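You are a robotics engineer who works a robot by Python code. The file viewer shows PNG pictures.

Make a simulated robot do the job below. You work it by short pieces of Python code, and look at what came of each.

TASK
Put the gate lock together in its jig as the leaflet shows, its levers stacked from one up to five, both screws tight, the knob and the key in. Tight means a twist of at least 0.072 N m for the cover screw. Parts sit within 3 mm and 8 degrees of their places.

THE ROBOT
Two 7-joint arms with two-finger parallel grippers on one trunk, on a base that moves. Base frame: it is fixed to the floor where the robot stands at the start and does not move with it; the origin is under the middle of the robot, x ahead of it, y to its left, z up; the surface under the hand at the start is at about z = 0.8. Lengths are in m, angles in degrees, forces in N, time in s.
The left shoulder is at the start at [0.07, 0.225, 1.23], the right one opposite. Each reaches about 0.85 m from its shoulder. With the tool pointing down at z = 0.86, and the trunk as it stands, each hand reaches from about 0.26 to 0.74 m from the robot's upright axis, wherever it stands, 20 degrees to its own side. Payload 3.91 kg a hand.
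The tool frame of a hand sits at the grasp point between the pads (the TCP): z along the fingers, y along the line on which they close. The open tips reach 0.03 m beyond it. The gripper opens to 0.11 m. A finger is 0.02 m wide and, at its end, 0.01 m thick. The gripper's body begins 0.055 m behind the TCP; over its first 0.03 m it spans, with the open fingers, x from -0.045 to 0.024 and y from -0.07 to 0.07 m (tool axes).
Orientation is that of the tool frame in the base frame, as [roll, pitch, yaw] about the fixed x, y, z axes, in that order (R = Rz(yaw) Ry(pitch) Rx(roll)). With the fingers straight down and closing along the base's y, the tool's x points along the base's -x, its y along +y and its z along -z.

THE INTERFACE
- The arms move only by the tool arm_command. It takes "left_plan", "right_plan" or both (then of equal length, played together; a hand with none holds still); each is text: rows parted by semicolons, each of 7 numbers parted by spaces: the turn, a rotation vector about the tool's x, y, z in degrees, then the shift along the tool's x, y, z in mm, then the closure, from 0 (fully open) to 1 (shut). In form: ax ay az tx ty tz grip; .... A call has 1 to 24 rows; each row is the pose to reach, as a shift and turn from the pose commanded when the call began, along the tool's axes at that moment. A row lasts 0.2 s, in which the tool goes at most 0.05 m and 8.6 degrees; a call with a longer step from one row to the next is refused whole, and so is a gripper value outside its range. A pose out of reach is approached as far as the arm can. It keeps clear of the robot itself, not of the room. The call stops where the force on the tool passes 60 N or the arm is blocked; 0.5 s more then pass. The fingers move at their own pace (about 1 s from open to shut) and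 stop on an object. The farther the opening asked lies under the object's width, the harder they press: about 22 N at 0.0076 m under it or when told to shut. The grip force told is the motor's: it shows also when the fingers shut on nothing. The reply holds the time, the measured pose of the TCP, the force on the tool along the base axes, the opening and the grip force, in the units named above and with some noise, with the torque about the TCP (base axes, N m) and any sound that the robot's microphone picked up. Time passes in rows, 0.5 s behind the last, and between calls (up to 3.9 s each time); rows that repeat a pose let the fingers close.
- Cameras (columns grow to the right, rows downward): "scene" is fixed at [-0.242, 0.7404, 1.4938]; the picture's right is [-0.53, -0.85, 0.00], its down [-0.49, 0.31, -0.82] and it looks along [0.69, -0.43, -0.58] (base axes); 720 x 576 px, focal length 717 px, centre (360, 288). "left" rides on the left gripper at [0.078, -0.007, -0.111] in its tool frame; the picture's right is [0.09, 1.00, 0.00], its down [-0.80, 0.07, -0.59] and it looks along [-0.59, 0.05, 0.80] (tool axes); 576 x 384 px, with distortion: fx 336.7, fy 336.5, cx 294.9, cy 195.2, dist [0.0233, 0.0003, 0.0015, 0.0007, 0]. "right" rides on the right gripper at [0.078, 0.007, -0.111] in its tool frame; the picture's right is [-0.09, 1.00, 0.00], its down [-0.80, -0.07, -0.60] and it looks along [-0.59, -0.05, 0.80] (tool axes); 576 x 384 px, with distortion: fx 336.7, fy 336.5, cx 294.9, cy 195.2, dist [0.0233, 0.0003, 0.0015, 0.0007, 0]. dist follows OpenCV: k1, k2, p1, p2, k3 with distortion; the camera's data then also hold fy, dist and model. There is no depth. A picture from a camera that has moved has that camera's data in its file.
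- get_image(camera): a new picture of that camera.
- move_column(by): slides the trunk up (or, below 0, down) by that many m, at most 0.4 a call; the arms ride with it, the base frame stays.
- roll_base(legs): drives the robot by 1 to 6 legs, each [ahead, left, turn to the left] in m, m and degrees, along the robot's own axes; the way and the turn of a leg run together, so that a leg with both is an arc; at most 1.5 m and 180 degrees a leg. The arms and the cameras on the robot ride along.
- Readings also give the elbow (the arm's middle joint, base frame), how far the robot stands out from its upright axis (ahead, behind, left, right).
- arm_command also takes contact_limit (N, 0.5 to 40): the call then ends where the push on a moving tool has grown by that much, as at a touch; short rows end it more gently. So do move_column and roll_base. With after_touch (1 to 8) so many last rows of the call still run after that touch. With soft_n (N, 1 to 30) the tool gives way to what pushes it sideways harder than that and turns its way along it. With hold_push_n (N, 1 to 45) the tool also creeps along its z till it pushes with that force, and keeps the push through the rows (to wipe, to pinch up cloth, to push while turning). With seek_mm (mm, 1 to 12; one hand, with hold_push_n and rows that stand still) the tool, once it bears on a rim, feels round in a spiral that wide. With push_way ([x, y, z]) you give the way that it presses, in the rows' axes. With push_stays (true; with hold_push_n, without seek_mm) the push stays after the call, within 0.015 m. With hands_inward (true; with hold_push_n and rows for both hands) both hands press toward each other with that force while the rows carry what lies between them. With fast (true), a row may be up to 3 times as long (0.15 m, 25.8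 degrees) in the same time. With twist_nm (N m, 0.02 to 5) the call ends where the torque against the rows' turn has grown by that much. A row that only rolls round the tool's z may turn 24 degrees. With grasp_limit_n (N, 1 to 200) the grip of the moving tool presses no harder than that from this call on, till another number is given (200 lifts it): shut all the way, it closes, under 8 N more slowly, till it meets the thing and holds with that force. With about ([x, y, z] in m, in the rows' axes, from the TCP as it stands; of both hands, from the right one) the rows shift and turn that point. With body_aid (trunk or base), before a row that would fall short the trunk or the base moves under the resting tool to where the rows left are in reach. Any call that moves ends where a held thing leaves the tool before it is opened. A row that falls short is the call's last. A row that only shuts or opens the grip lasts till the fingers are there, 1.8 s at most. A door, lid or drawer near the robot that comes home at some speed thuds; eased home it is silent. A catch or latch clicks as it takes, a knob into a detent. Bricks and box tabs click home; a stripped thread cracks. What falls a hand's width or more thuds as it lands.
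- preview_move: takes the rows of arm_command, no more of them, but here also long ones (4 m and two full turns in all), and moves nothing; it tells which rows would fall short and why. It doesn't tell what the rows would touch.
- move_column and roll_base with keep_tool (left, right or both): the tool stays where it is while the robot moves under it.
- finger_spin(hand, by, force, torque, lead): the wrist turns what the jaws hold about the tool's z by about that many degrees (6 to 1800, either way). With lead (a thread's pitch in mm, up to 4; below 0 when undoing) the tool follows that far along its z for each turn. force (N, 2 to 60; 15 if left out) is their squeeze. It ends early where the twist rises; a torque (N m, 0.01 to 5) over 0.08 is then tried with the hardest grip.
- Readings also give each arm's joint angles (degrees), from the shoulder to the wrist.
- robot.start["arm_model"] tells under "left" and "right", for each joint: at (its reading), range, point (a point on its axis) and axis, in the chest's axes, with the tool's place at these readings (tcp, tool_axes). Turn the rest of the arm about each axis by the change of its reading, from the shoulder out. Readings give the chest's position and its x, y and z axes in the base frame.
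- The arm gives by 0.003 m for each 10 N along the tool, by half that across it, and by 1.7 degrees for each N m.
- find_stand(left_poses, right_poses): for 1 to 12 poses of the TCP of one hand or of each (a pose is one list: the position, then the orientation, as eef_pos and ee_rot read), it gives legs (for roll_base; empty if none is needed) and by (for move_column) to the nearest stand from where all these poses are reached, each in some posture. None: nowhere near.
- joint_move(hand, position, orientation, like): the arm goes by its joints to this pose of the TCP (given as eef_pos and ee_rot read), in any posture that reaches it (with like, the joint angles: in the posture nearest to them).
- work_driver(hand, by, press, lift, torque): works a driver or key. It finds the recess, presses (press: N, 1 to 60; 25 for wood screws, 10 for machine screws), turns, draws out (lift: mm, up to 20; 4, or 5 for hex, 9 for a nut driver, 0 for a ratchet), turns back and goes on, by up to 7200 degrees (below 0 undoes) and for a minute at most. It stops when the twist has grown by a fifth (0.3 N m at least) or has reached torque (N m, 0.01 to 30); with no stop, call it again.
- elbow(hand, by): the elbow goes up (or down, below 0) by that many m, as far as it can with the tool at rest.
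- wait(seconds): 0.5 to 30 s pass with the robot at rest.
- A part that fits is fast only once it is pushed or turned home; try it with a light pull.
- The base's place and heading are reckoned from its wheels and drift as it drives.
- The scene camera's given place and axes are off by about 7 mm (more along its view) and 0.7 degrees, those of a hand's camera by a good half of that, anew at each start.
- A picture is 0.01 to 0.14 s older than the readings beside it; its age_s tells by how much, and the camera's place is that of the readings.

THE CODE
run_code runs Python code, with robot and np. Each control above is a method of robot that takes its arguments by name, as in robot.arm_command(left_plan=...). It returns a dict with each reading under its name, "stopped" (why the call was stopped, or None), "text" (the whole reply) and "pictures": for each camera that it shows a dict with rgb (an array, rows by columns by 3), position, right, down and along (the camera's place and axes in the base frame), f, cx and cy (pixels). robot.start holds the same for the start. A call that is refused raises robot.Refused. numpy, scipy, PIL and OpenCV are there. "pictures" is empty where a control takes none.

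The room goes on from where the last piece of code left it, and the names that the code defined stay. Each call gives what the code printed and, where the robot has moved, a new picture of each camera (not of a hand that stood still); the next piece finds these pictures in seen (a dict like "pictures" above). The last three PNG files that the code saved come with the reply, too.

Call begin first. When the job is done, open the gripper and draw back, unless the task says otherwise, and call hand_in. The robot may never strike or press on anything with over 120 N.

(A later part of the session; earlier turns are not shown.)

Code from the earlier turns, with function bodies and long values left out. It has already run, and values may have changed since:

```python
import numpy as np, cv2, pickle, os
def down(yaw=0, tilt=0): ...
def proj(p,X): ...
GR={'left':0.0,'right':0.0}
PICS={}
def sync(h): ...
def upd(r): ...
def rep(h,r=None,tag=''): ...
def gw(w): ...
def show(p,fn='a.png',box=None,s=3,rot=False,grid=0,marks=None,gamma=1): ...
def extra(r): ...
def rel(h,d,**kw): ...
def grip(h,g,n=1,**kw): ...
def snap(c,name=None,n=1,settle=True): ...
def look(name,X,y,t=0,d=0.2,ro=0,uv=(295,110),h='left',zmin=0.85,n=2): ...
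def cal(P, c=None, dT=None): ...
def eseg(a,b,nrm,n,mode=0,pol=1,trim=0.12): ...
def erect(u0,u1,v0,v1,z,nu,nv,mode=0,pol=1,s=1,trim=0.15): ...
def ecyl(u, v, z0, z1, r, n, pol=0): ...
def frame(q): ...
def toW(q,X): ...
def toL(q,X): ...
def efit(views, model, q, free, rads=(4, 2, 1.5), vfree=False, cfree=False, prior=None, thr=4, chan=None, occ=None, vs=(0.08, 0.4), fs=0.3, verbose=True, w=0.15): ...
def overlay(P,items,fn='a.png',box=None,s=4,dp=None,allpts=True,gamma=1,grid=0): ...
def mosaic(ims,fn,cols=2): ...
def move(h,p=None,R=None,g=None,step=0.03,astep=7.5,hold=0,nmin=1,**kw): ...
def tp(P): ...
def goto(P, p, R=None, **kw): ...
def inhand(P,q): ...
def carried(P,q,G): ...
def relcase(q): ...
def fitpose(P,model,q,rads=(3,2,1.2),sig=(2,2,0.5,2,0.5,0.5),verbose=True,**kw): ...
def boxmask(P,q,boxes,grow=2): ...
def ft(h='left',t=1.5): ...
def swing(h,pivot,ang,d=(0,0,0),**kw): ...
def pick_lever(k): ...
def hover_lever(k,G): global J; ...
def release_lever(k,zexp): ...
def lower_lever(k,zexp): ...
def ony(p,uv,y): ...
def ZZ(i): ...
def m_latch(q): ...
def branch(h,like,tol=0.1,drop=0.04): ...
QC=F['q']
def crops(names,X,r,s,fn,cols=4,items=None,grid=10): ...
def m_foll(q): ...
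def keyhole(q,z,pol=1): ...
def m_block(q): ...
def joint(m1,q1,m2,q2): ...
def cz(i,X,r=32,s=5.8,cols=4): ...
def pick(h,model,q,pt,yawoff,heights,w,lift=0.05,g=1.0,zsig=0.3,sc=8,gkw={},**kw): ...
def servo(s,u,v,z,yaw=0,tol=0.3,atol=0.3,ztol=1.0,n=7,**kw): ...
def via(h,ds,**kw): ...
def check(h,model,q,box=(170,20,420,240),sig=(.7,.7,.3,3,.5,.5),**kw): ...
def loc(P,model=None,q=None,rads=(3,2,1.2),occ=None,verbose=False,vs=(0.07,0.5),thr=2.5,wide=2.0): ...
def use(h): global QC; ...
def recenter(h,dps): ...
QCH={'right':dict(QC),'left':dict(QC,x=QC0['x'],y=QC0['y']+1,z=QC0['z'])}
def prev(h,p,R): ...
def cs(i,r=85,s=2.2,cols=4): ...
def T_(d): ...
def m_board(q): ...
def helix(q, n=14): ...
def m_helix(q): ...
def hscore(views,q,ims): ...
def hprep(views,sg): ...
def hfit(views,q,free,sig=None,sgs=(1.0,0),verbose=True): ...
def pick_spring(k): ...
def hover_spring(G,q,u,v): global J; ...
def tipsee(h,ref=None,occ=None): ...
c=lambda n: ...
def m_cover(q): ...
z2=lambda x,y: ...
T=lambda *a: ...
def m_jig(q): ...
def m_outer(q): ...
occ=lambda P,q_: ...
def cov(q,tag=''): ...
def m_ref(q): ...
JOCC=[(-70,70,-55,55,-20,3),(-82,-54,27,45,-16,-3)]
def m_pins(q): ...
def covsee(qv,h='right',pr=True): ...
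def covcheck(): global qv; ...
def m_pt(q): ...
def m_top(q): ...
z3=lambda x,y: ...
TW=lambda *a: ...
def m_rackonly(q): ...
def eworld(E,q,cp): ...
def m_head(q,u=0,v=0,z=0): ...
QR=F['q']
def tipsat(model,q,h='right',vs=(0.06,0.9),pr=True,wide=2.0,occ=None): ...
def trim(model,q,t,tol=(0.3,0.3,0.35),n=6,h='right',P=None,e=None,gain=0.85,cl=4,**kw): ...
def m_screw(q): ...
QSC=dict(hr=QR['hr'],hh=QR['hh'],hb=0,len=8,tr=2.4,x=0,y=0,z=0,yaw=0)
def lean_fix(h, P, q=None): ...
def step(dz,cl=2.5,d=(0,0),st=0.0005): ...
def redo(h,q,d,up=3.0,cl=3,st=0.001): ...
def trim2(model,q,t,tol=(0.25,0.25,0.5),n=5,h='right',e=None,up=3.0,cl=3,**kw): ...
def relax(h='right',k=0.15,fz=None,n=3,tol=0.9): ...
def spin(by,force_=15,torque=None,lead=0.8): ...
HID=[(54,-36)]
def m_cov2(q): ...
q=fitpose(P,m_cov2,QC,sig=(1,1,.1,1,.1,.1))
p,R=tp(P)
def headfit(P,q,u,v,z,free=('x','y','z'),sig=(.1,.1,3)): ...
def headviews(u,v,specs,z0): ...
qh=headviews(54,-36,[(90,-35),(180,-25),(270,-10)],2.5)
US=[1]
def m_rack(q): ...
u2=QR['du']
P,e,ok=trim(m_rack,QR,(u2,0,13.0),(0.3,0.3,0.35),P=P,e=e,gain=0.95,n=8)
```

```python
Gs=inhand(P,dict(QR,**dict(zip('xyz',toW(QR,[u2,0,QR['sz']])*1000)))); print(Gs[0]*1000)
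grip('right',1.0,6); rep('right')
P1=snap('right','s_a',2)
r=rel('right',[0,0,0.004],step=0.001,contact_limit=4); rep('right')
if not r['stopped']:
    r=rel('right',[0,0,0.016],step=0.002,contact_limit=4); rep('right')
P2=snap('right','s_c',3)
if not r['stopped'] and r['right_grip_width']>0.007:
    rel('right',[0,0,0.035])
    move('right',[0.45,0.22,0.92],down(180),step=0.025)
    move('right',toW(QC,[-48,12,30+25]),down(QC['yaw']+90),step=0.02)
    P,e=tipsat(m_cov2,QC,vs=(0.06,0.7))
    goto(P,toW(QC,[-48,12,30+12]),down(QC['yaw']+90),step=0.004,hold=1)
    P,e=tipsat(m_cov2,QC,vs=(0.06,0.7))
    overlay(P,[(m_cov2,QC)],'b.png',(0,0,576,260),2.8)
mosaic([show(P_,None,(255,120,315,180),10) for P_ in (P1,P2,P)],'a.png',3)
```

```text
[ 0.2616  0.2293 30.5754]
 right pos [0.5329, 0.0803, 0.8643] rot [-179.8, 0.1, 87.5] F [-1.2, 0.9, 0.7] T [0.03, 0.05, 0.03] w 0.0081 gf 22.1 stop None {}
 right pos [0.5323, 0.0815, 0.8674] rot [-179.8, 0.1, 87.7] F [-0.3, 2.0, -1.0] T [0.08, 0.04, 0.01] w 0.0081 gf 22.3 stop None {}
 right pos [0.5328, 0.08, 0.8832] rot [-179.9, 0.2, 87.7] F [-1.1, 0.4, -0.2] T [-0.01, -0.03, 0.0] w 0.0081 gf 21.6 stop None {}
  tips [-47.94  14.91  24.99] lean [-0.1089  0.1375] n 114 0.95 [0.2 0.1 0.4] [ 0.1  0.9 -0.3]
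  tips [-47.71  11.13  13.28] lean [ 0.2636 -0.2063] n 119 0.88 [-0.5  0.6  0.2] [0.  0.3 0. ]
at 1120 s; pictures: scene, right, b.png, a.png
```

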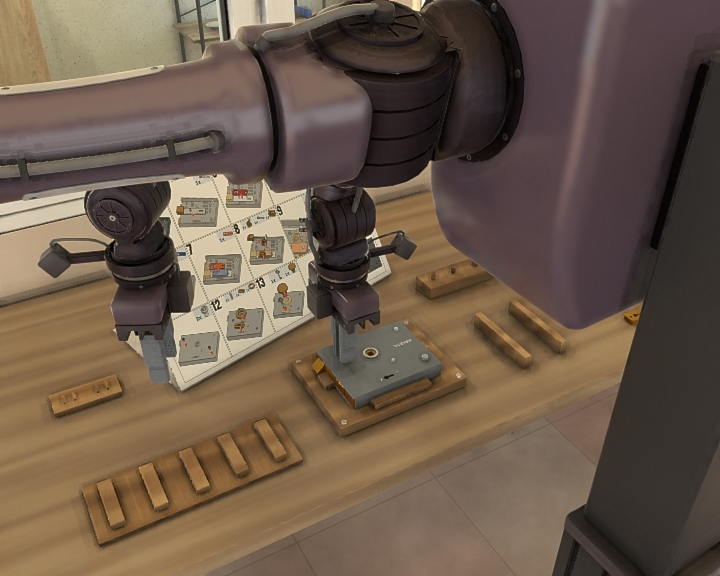

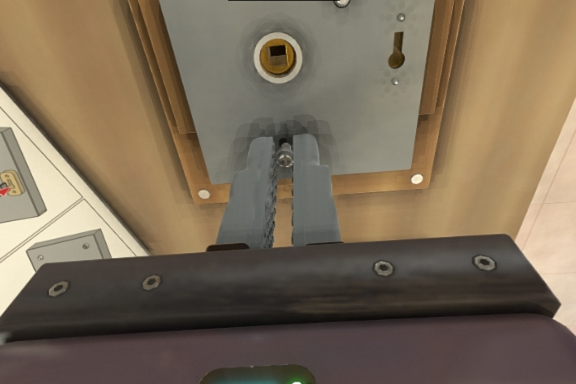

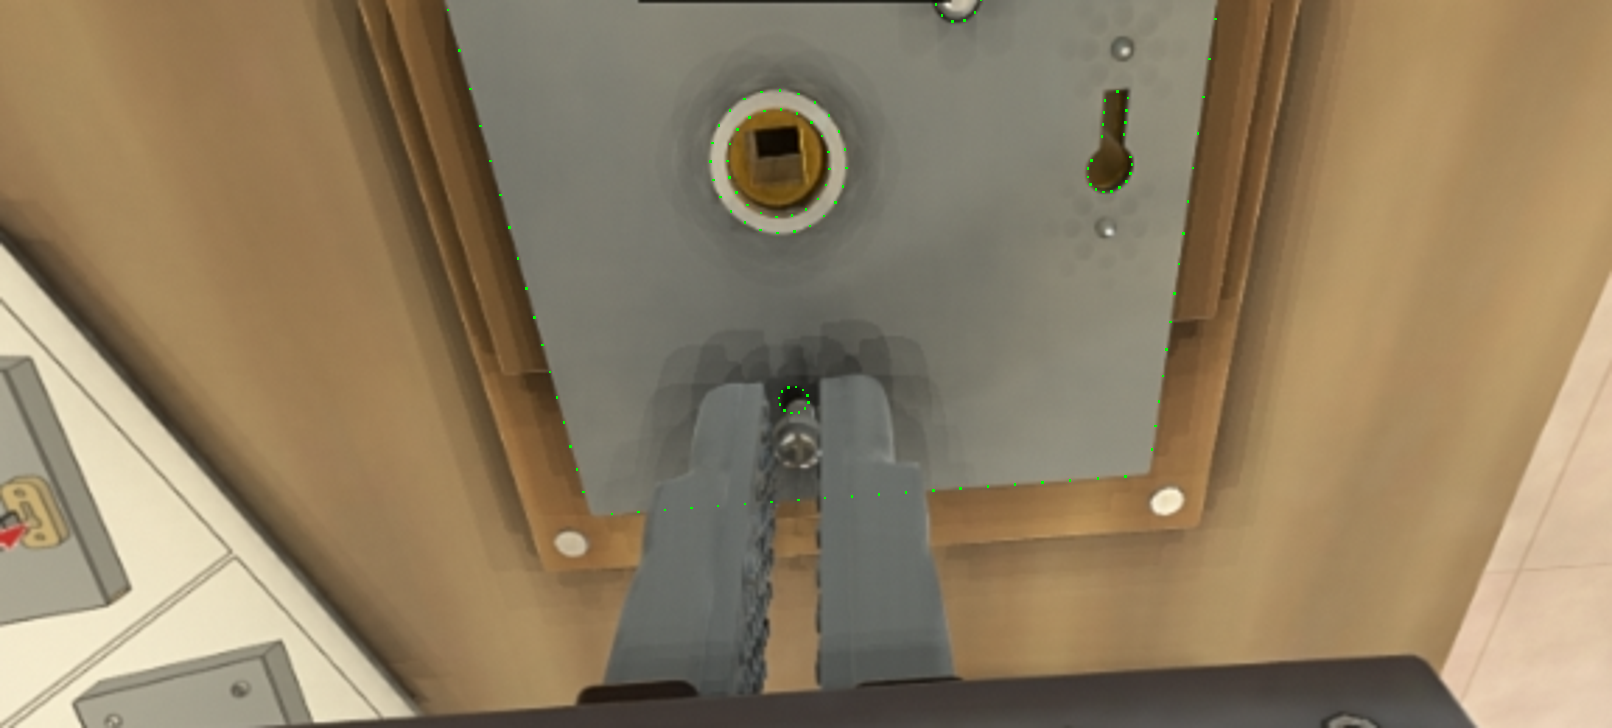

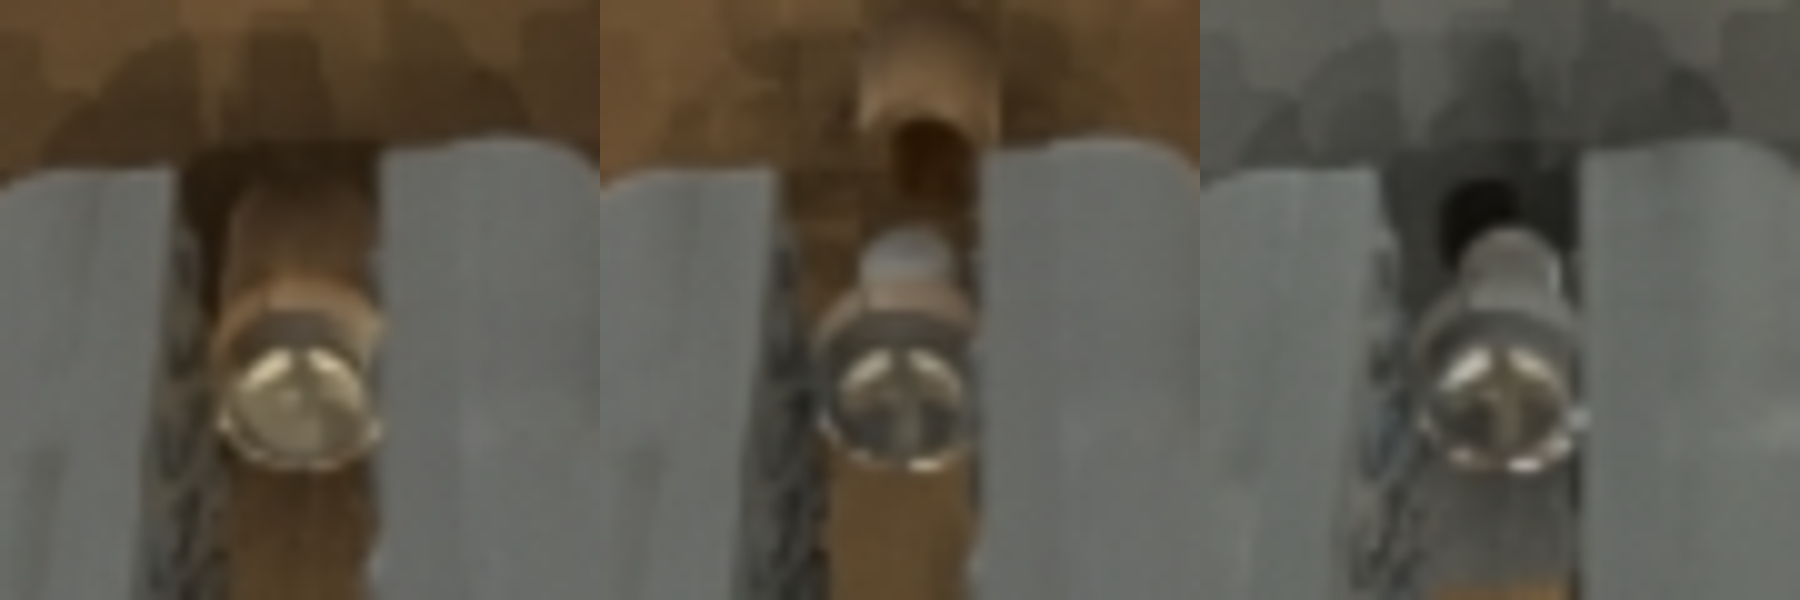

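```python
QSC.update(len=9.18,tr=2.14)
for Pn in (P2,P):
    qs=carried(Pn,QSC,(np.array([-0.0005,0,0.0306]),Gs[1]))
    F=efit([Pn],m_screw,qs,['x','y'],(1.5,1.0),thr=2.5); g=inhand(Pn,F['q']); print(g[0]*1000)
mosaic([overlay(Pn,[(m_screw,carried(Pn,QSC,g))],None,(260,125,310,175),16) for Pn in (P2,P)],'a.png',2)
```

```text
n 18 med 0.18 inl 0.83 x=532.97(0.16) y=78.94(0.17) 
[-0.8333 -0.0423 30.6008]
n 20 med 0.25 inl 0.75 x=415.41(0.19) y=363.64(0.14) 
[-0.8095 -0.0191 30.5985]
at 1120 s; pictures: a.png
```

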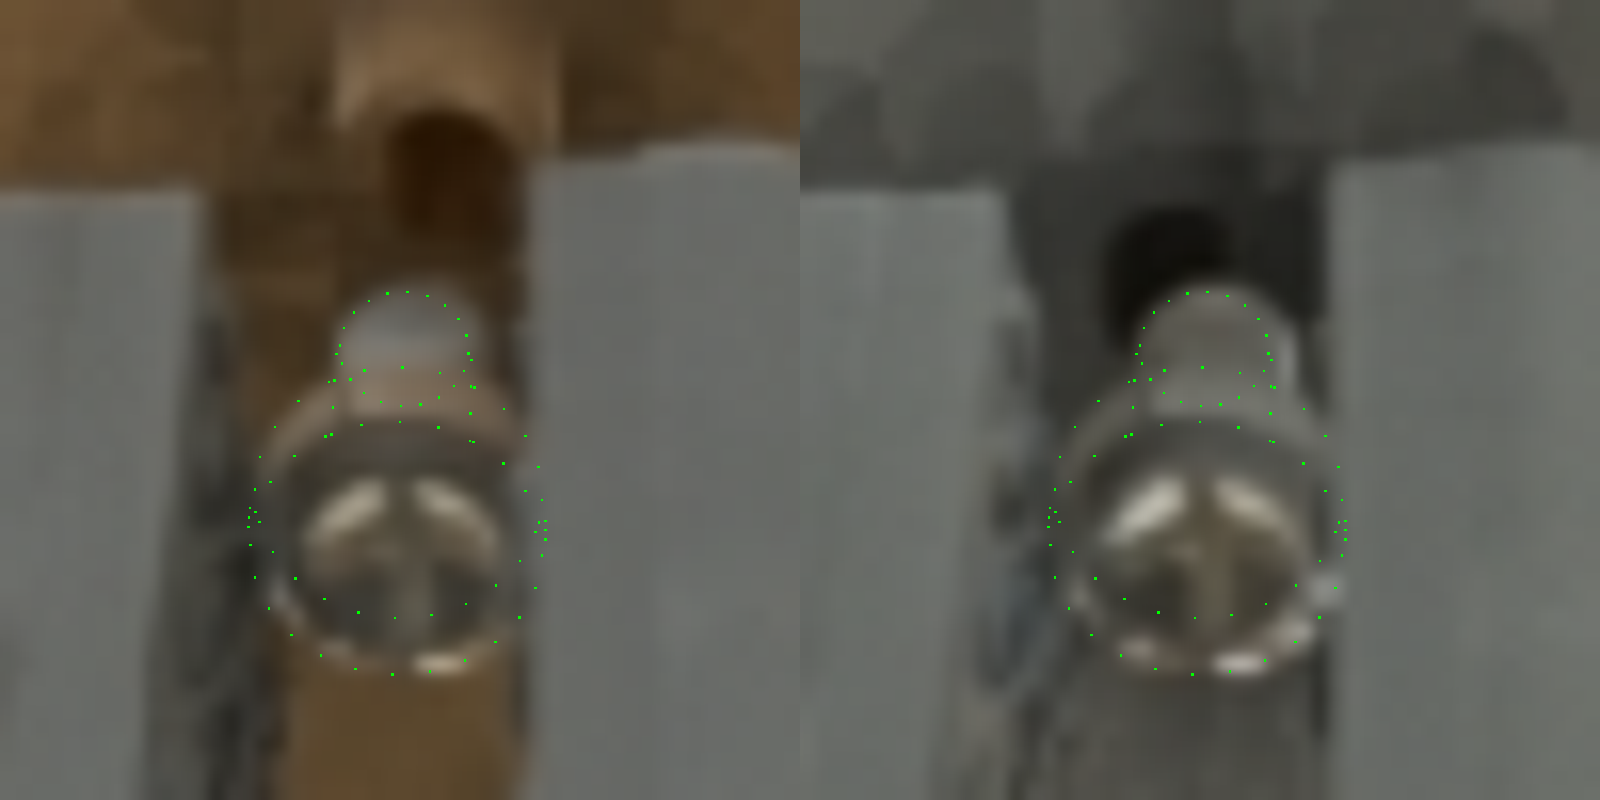

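```python
HID=[(54,-36),(-48,12)]
def step(dz,cl=2.5,d=(0,0),st=0.0005):
    r=rel('right',frame(QC)[1]@np.array([d[0],d[1],dz])/1000,step=st,contact_limit=cl,hold=1)
    print('stop' if r['stopped'] else 'free',{k:v for k,v in r.items() if 'sound' in k or 'heard' in k})
    P,e=tipsat(m_cov2,QC,vs=(0.06,0.6)); return P,e,bool(r['stopped'])
P,e,ok=trim(m_cov2,QC,(-47.3,12,10.2),(0.28,0.28,0.7),n=8,vs=(0.06,0.6),gain=1.0,cl=3); print(ok)
if ok:
    P,e,st=step(-4.2,d=(-47.3-e[0],12-e[1]))
    print(ft('right'))
show(P,'a.png',(255,120,315,180),12)
```

```text
tips [-47.81  11.01  13.29] lean [ 0.2578 -0.1719] n 109 0.87 [-0.5  0.6  0.2] [0.8 1.  0.3]
  tips [-46.8   12.32   9.95] lean [ 0.2177 -0.1834] n 111 0.90 [0.2 0.9 0.4] [0.  0.1 0.5]
  tips [-46.82  12.31   9.98] lean [ 0.2636 -0.1375] n 112 0.87 [0.1 0.9 0.4] [-0.8 -0.3  0.1]
  tips [-47.41  11.73  10.02] lean [ 0.2636 -0.1375] n 110 0.91 [0.1 1.  0.5] [ 0.2  0.3 -0.6]
True
free {}
  tips [-47.14  12.     6.21] lean [ 0.4297 -0.063 ] n 111 0.86 [-0.1  0.4  0.2] [ 1.5 -1.  -0.1]
(array([ 1.7, -1.1,  0. ]), array([-0.07, -0.09,  0.03]))
at 1128 s; pictures: scene, right, a.png
```

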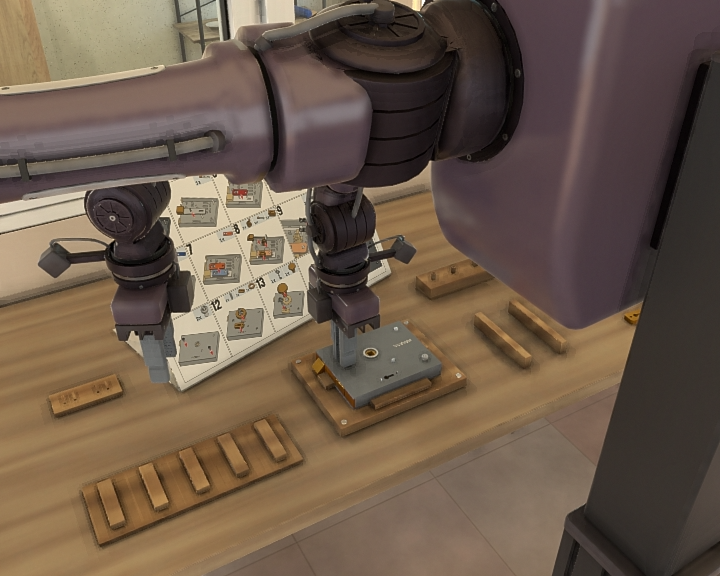

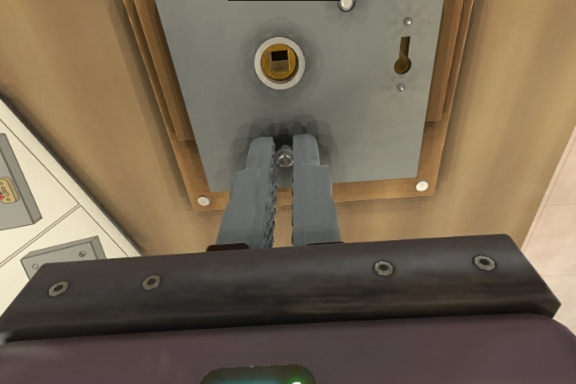

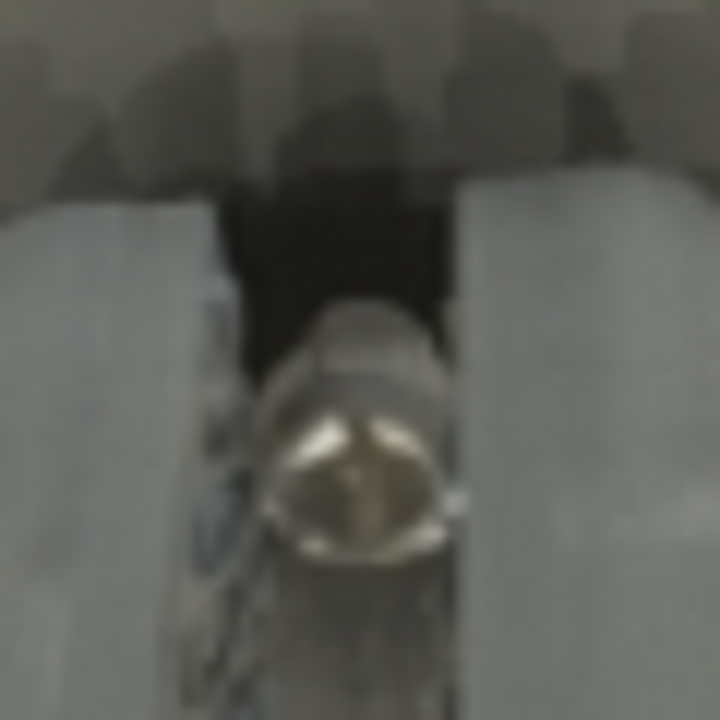

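```python
relax()
P1,e,st=step(-3.0,cl=4,st=0.0003)
print(ft('right'))
if st and e[2]<5.3:
    relax(fz=1.0)
    grip('right',gw(0.016),3)
    P,e=tipsat(m_cov2,QC,vs=(0.06,0.6))
    qh=headfit(P,QC,-48,12,3.3)
    mosaic([show(P1,None,(255,120,315,180),12),overlay(P,[(m_head,qh)],None,(255,120,315,180),12)],'a.png',2)
```

```text
force [ 0.3 -0.1 -0.2]
stop {}
  tips [-46.78  12.48   4.16] lean [ 0.4527 -0.0859] n 111 0.90 [-0.6  0.5 -0.2] [ 0.3 -2.  -1.4]
(array([ 0.8, -2.2, -1.9]), array([-0.06, -0.05, -0.02]))
  force [1.5 1.  3. ]
  tips [-45.68  12.55   4.01] lean [ 0.212 -0.212] n 114 0.87 [-0.1  0.7  0.4] [-0.1 -0.3 -0.5]
n 29 med 0.3 inl 0.79 x=416.32(0.08) y=363.08(0.10) z=840.18(0.28) 
head [-47.99  12.08   2.58]
at 1140 s; pictures: scene, right, a.png
```

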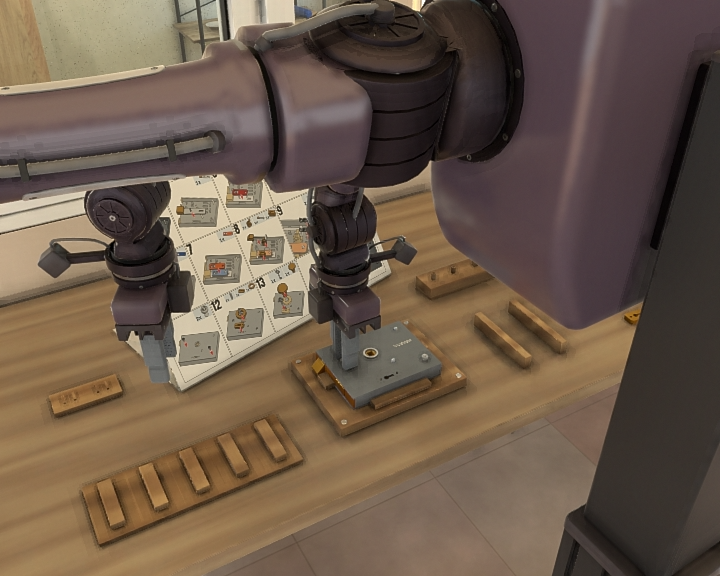

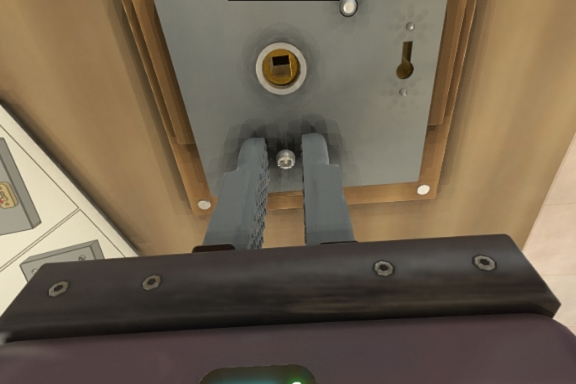

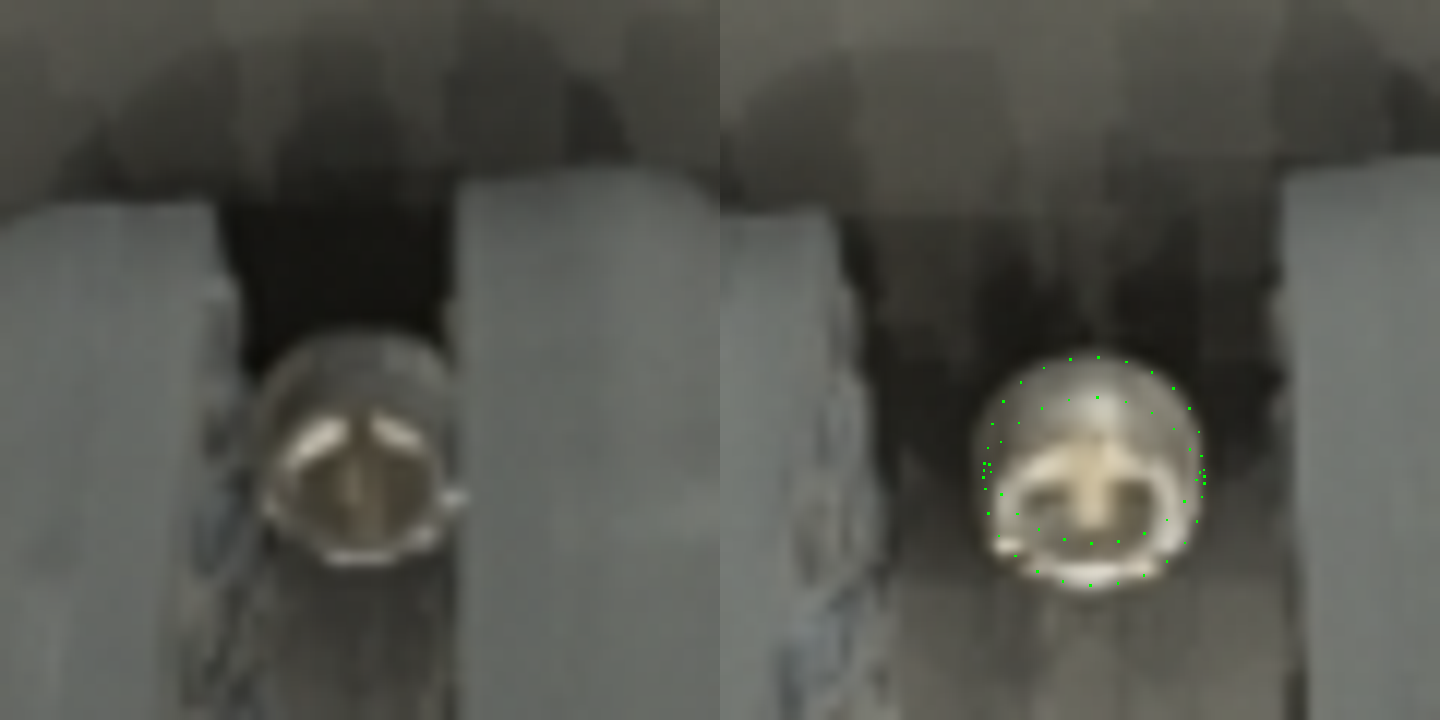

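```python
P,e,ok=trim(m_cov2,QC,(-48,12,3.9),(0.25,0.25,0.4),n=8,vs=(0.06,0.6),gain=0.9,cl=3,P=P,e=e); print(ok)
qh=headfit(P,QC,-48,12,2.8)
if ok:
    grip('right',1.0,6); print(ft('right'))
    rel('right',[0,0,-0.0005],hold=1); print(ft('right'))
    r=spin(360,15,0.06)
    P,e=tipsat(m_cov2,QC,vs=(0.06,0.6)); qh=headfit(P,QC,-48,12,2.0)
overlay(P,[(m_head,qh),(m_cov2,QC)],'a.png',(130,20,440,240),5)
```

```text
tips [-48.45  11.8    4.21] lean [ 0.2177 -0.212 ] n 111 0.85 [0.1 0.8 0.1] [ 0.5 -0.3 -0.4]
  tips [-48.38  11.9    4.2 ] lean [ 0.2177 -0.212 ] n 111 0.86 [0.1 0.8 0.1] [-0.4  0.   0.3]
  tips [-47.47  12.19   3.22] lean [ 0.2578 -0.1948] n 113 0.85 [-0.1  1.   0.3] [ 0.2 -0.9  0.7]
  tips [-48.01  11.71   4.34] lean [ 0.2063 -0.1891] n 111 0.92 [-0.   0.9  0.5] [-0.7 -0.5  1.4]
  tips [-47.99  11.71   4.28] lean [ 0.212  -0.1948] n 111 0.86 [-0.   0.9  0.5] [ 0.6 -0.3 -0.9]
  tips [-48.51  12.72   4.27] lean [ 0.2693 -0.2235] n 111 0.85 [ 0.1 -0.1  0.5] [ 0.   1.1 -0.5]
  tips [-47.55  12.56   3.41] lean [ 0.2464 -0.1834] n 112 0.86 [0.1 0.4 0.2] [ 0.3 -0.1 -0.5]
  tips [-48.11  12.04   3.46] lean [ 0.2235 -0.2177] n 111 0.90 [-0.5  1.   0.6] [ 0.6 -0.3  0.6]
False
n 28 med 0.26 inl 0.68 x=416.32(0.08) y=363.08(0.10) z=840.12(0.27) 
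head [-47.99  12.07   2.51]
at 1149 s; pictures: scene, a.png
```

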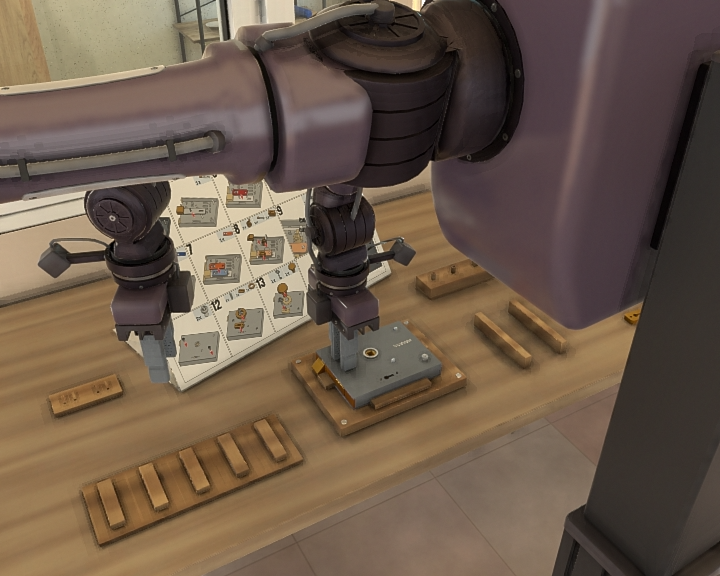

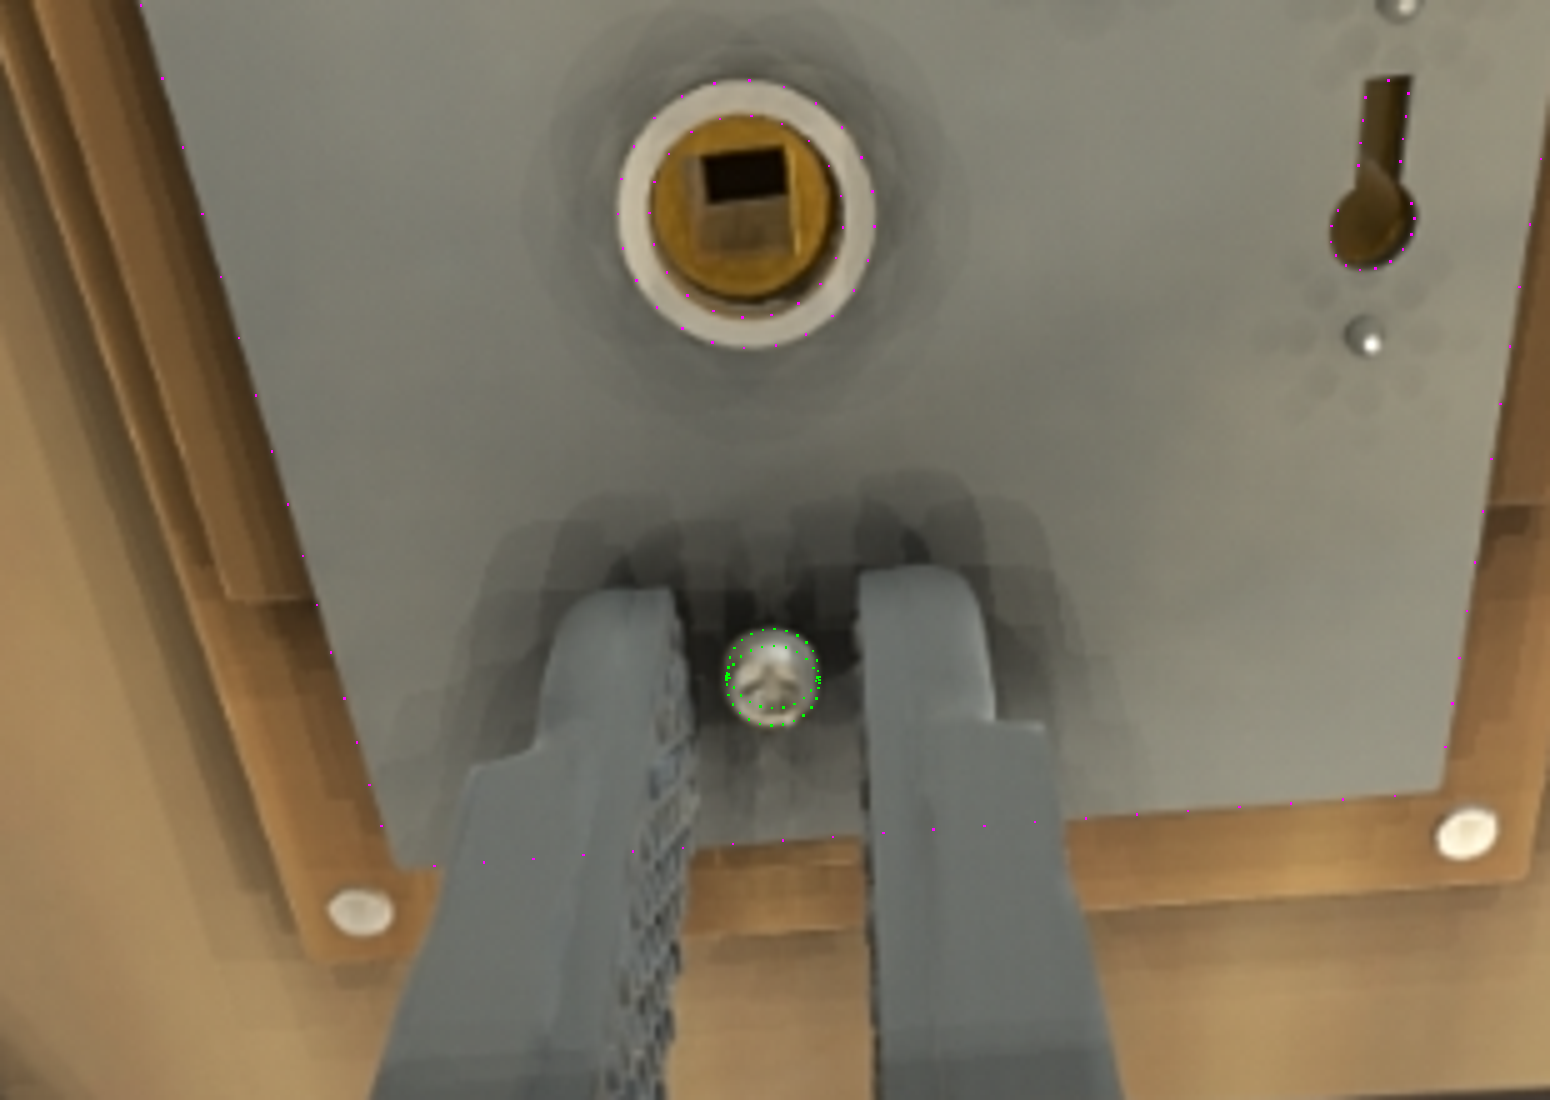

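```python
grip('right',1.0,6); print(ft('right'))
rel('right',[0,0,-0.0003],hold=1); print(ft('right'))
r=spin(720,15,0.06)
P,e=tipsat(m_cov2,QC,vs=(0.06,0.6)); qh=headfit(P,QC,-48,12,1.2)
overlay(P,[(m_head,qh),(m_cov2,QC)],'a.png',(130,20,440,240),5)
```

```text
(array([ 2. , -0.2, -0.7]), array([-0.02, -0.12,  0.  ]))
(array([ 2.1, -0.4, -0.5]), array([ 0.05, -0.11, -0.04]))
['fingers rolled: 720.0', 'strokes: 5'] None
 right pos [0.4152, 0.3628, 0.8698] rot [-179.8, 0.0, -90.6] F [-0.5, 0.6, -0.3] T [0.02, 0.01, 0.03] w 0.0163 gf 0.1 stop None {}
[59.1, -3.9, -93.8, 79.8, -82.8, -30.3, 83.5]
  tips [-47.27  12.21   2.7 ] lean [0.0802 0.275 ] n 112 0.89 [-0.4  0.9  0.3] [ 0.5  0.5 -0.3]
n 28 med 0.48 inl 0.5 x=416.34(0.09) y=363.08(0.10) z=838.60(0.33) 
head [-47.99  12.09   1.  ]
at 1201 s; pictures: scene, a.png
```

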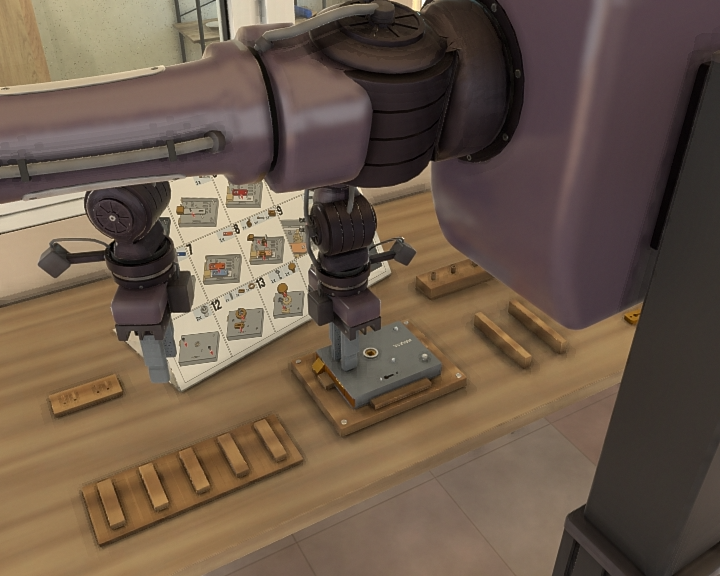

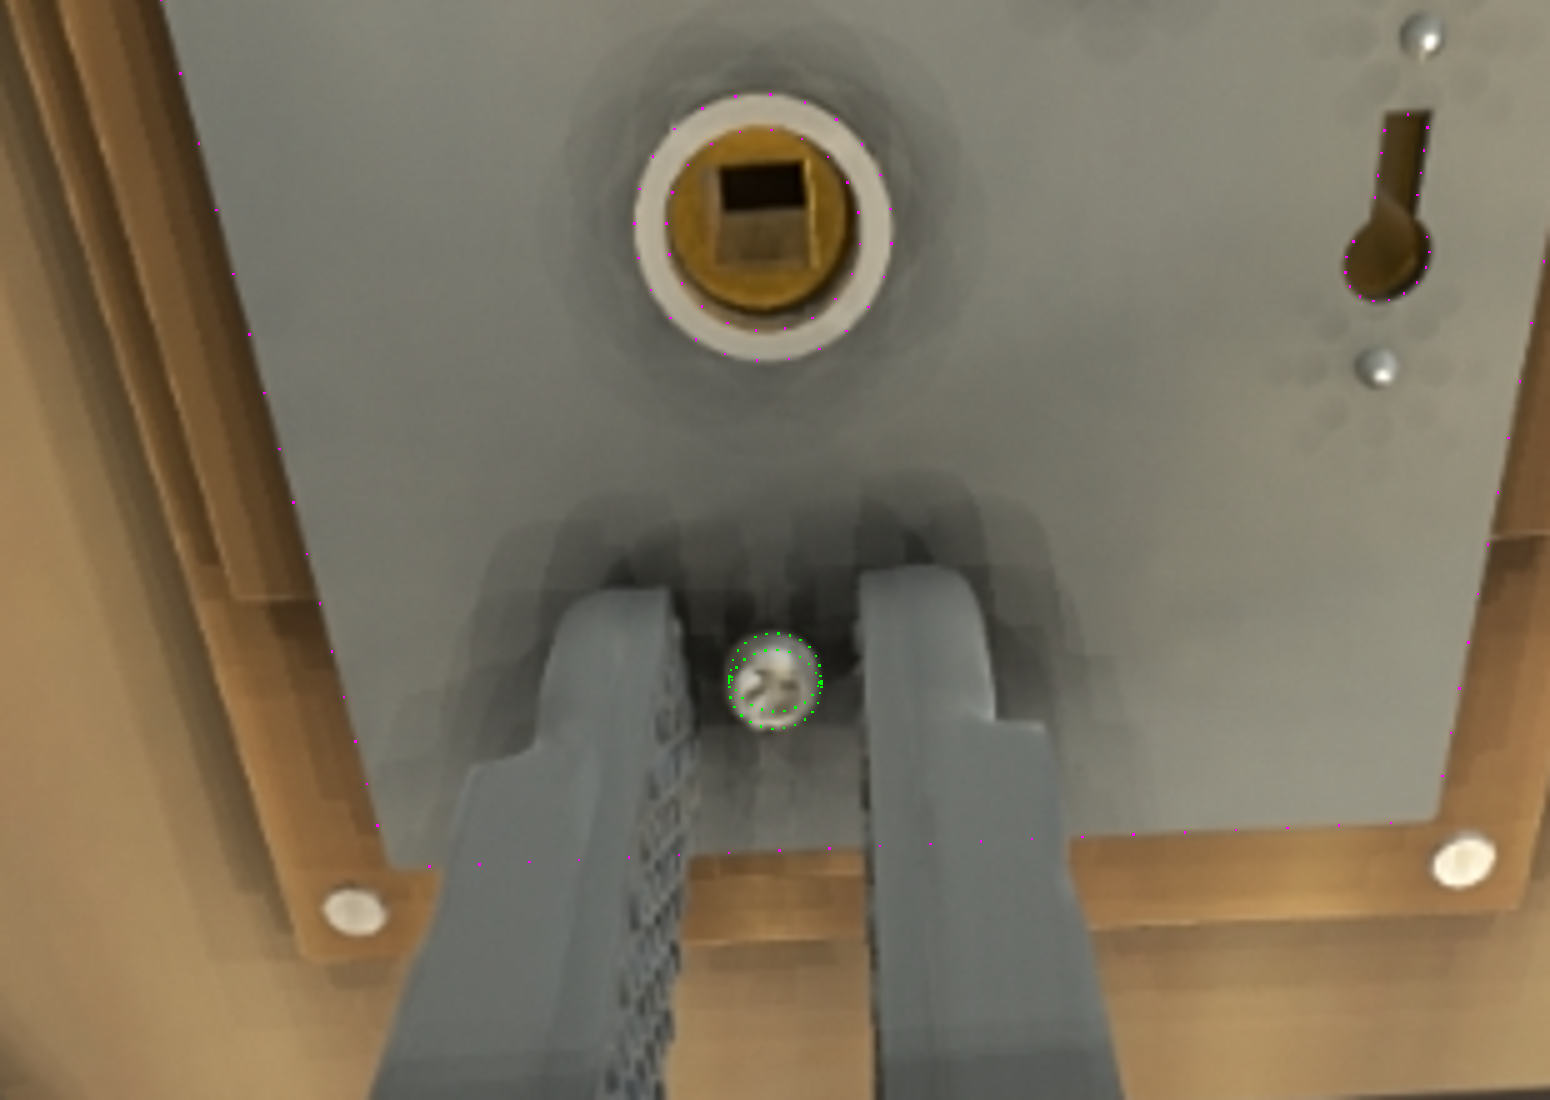

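```python
def tq(h='right',n=12):
    T=[];Fs=[]
    for i in range(n):
        r=upd(robot.wait(seconds=0.5)); T.append(r[h+'_torque']); Fs.append(r[h+'_wrist_force'])
    T=np.array(T); Fs=np.array(Fs); print('  T',T.mean(0).round(3),'sd',T.std(0).round(3),'F',Fs.mean(0).round(1)); return T.mean(0)
T0=tq(n=16)
P,e,ok=trim(m_cov2,QC,(-48,12,2.1),(0.3,0.3,0.35),n=10,vs=(0.06,0.6),gain=0.9,cl=3,P=P,e=e); print(ok)
if ok:
    r=spin(600,15,0.06)
    P,e=tipsat(m_cov2,QC,vs=(0.06,0.6)); qh=headfit(P,QC,-48,12,0.2)
overlay(P,[(m_head,qh),(m_cov2,QC)],'a.png',(130,20,440,240),5)
```

```text
T [ 0.001 -0.019  0.002] sd [0.02  0.008 0.024] F [-0.  -0.  -0.1]
  tips [-48.64  12.15   1.8 ] lean [0.0516 0.2235] n 111 0.89 [-0.6  1.3  0.4] [ 0.2 -0.6 -0.2]
  tips [-47.7   12.11   2.88] lean [0.1776 0.2521] n 112 0.88 [-0.3  0.7  0.5] [ 0.5 -1.1  0. ]
  tips [-47.72  12.35   1.92] lean [0.1031 0.2235] n 113 0.89 [-1.   0.9  0.5] [-0.7 -0.3 -0.1]
  tips [-48.13  11.91   1.99] lean [0.1089 0.2292] n 111 0.89 [-1.   0.8  0.5] [-0.3 -0.2  0. ]
True
['fingers rolled: 600.0', 'strokes: 4'] None
 right pos [0.4167, 0.3632, 0.8672] rot [-179.9, 0.2, -151.4] F [0.7, 0.4, 0.2] T [0.03, 0.02, 0.0] w 0.015 gf 0.0 stop None {}
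[57.0, -3.4, -91.5, 79.5, -83.8, -32.8, 142.9]
  tips [-47.22  12.37   1.05] lean [-0.0745  0.3323] n 106 0.80 [-0.9 -0.1  1. ] [-0.1 -0.6  0.2]
n 24 med 0.58 inl 0.46 x=416.26(0.10) y=363.08(0.09) z=838.50(0.32) 
head [-47.98  12.01   0.89]
at 1250 s; pictures: scene, right, a.png
```

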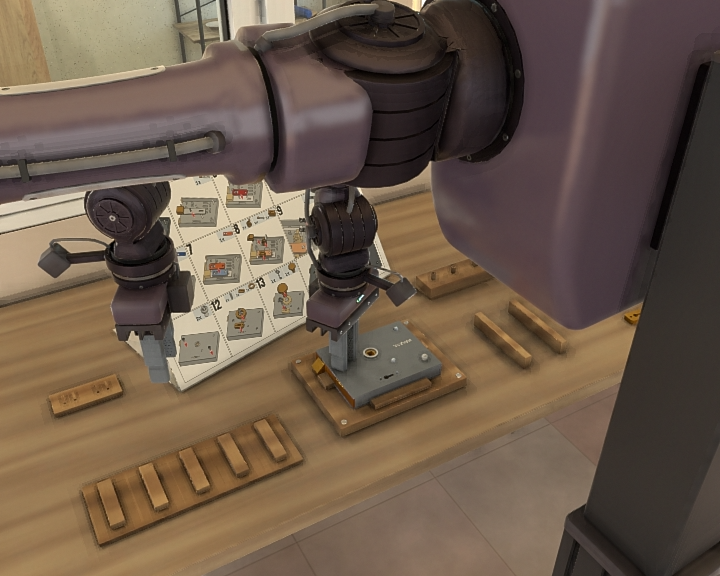

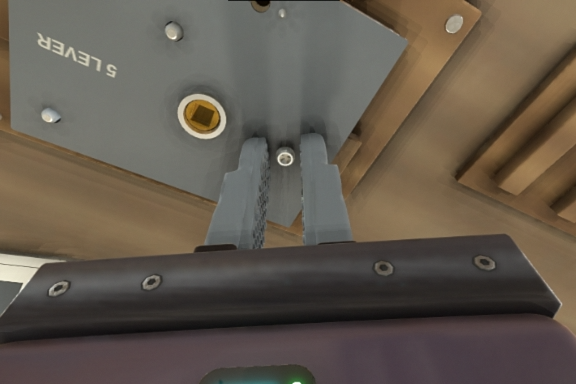

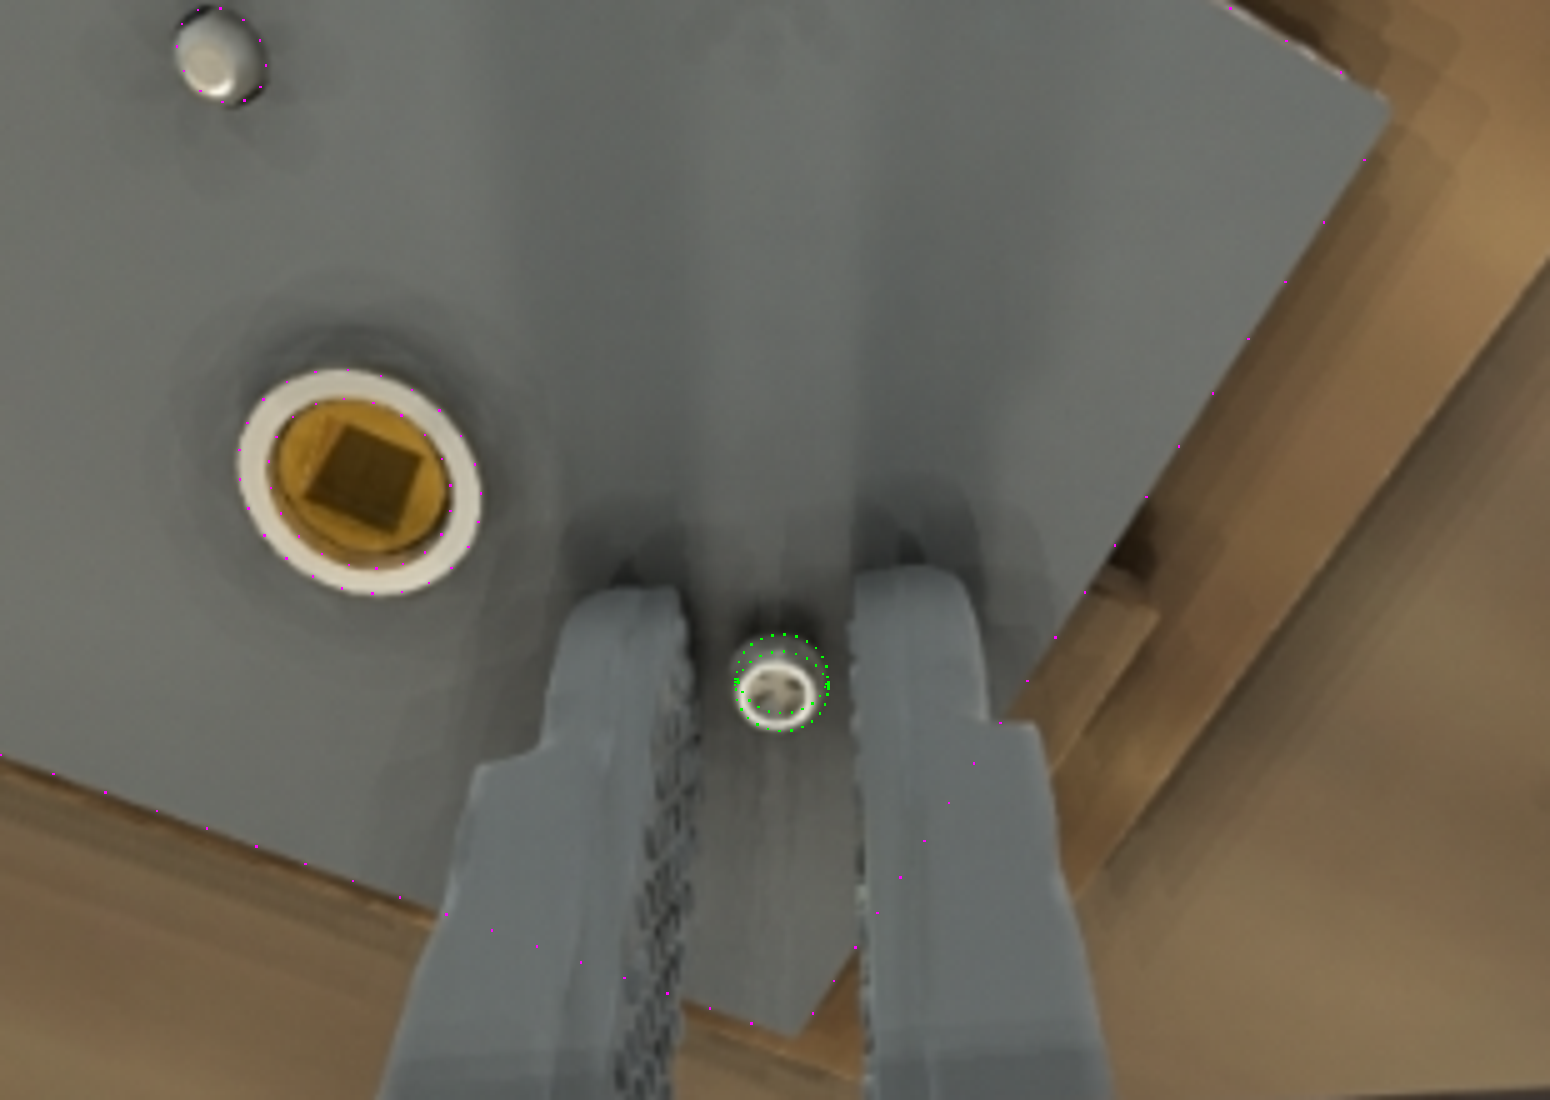

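```python
rel('right',[0,0,0.003])
move('right',None,down(QC['yaw']+150))
P,e,ok=trim(m_cov2,QC,(-48,12,1.3),(0.3,0.3,0.4),n=10,vs=(0.06,0.6),gain=0.9,cl=3); print(ok)
Pa=snap('right','t0',3)
grip('right',1.0,6); rep('right'); T0=tq(n=10)
def turn(a,h='right',n=None,dz=0,**kw):
    n=n or int(max(1,np.ceil(abs(a)/3)))
    plan='; '.join('0 0 %.3f 0 0 %.3f %.4f'%(a*i/n,dz*i/n,GR[h]) for i in range(1,n+1))
    r=upd(robot.arm_command(**{h+'_plan':plan},**kw)); sync(h)
    if r['stopped'] or extra(r): print(r['stopped'],extra(r))
    return r
ims=[show(Pa,None,(265,135,305,175),12),show(snap('right','t1',3),None,(265,135,305,175),12)]
for a in (6,10):
    turn(a); tq(n=10); ims.append(show(snap('right','t2',3),None,(265,135,305,175),12))
mosaic(ims,'a.png',4)
```

```text
tips [-47.66  11.42   3.7 ] lean [-0.1662 -0.2808] n 127 0.93 [-0.7  0.5  0.3] [-0.5  0.9 -0.3]
  tips [-47.69  11.97   2.19] lean [-0.1948 -0.2693] n 124 0.91 [-0.9  0.8  0. ] [ 0.   0.4 -0.2]
  tips [-47.98  12.05   0.63] lean [-0.1776 -0.2636] n 120 0.89 [-0.3  0.5  0.2] [0.1 0.1 1.2]
  tips [-48.51  11.51   0.74] lean [-0.1834 -0.2636] n 119 0.89 [-0.3  0.5  0.2] [-0.4  0.   0.2]
  tips [-47.99  12.82   1.81] lean [-0.1719 -0.2693] n 121 0.93 [-1.3  0.8  0. ] [-0.3  1.  -1.1]
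  tips [-47.63  11.72   1.77] lean [-0.149 -0.298] n 122 0.90 [-0.8  0.9  0.5] [-0.8  0.7 -0.7]
  tips [-47.66  11.76   1.81] lean [-0.1547 -0.298 ] n 119 0.92 [-0.8  0.9  0.6] [0.2 0.5 0.1]
  tips [-47.67  12.09   0.96] lean [-0.2063 -0.275 ] n 119 0.92 [-0.7  1.  -0.3] [ 1.1 -0.9  0. ]
  tips [-48.2   11.51   1.01] lean [-0.2063 -0.3094] n 121 0.91 [-1.1  1.1  0.7] [-0.9 -0.2 -0.6]
  tips [-48.29  12.51   1.16] lean [-0.1948 -0.275 ] n 117 0.91 [-1.   0.7  0. ] [ 0.1 -0.3  0. ]
  tips [-48.28  12.42   1.16] lean [-0.1948 -0.2865] n 118 0.88 [-1.   0.6  0. ] [ 0.  -0.2  0.3]
False
 right pos [0.4173, 0.3631, 0.8686] rot [179.8, 0.4, -32.2] F [-0.8, -0.7, 0.3] T [-0.03, 0.08, -0.01] w 0.0079 gf 22.0 stop None {}
  T [-0.053  0.028  0.008] sd [0.037 0.022 0.02 ] F [-0.6 -1.4 -0.1]
  T [-0.057 -0.053  0.014] sd [0.02  0.021 0.025] F [ 1.2 -1.4  0.2]
  T [-0.012  0.042 -0.01 ] sd [0.025 0.021 0.029] F [-1.1 -0.4  2.6]
at 1287 s; pictures: scene, right, a.png
```

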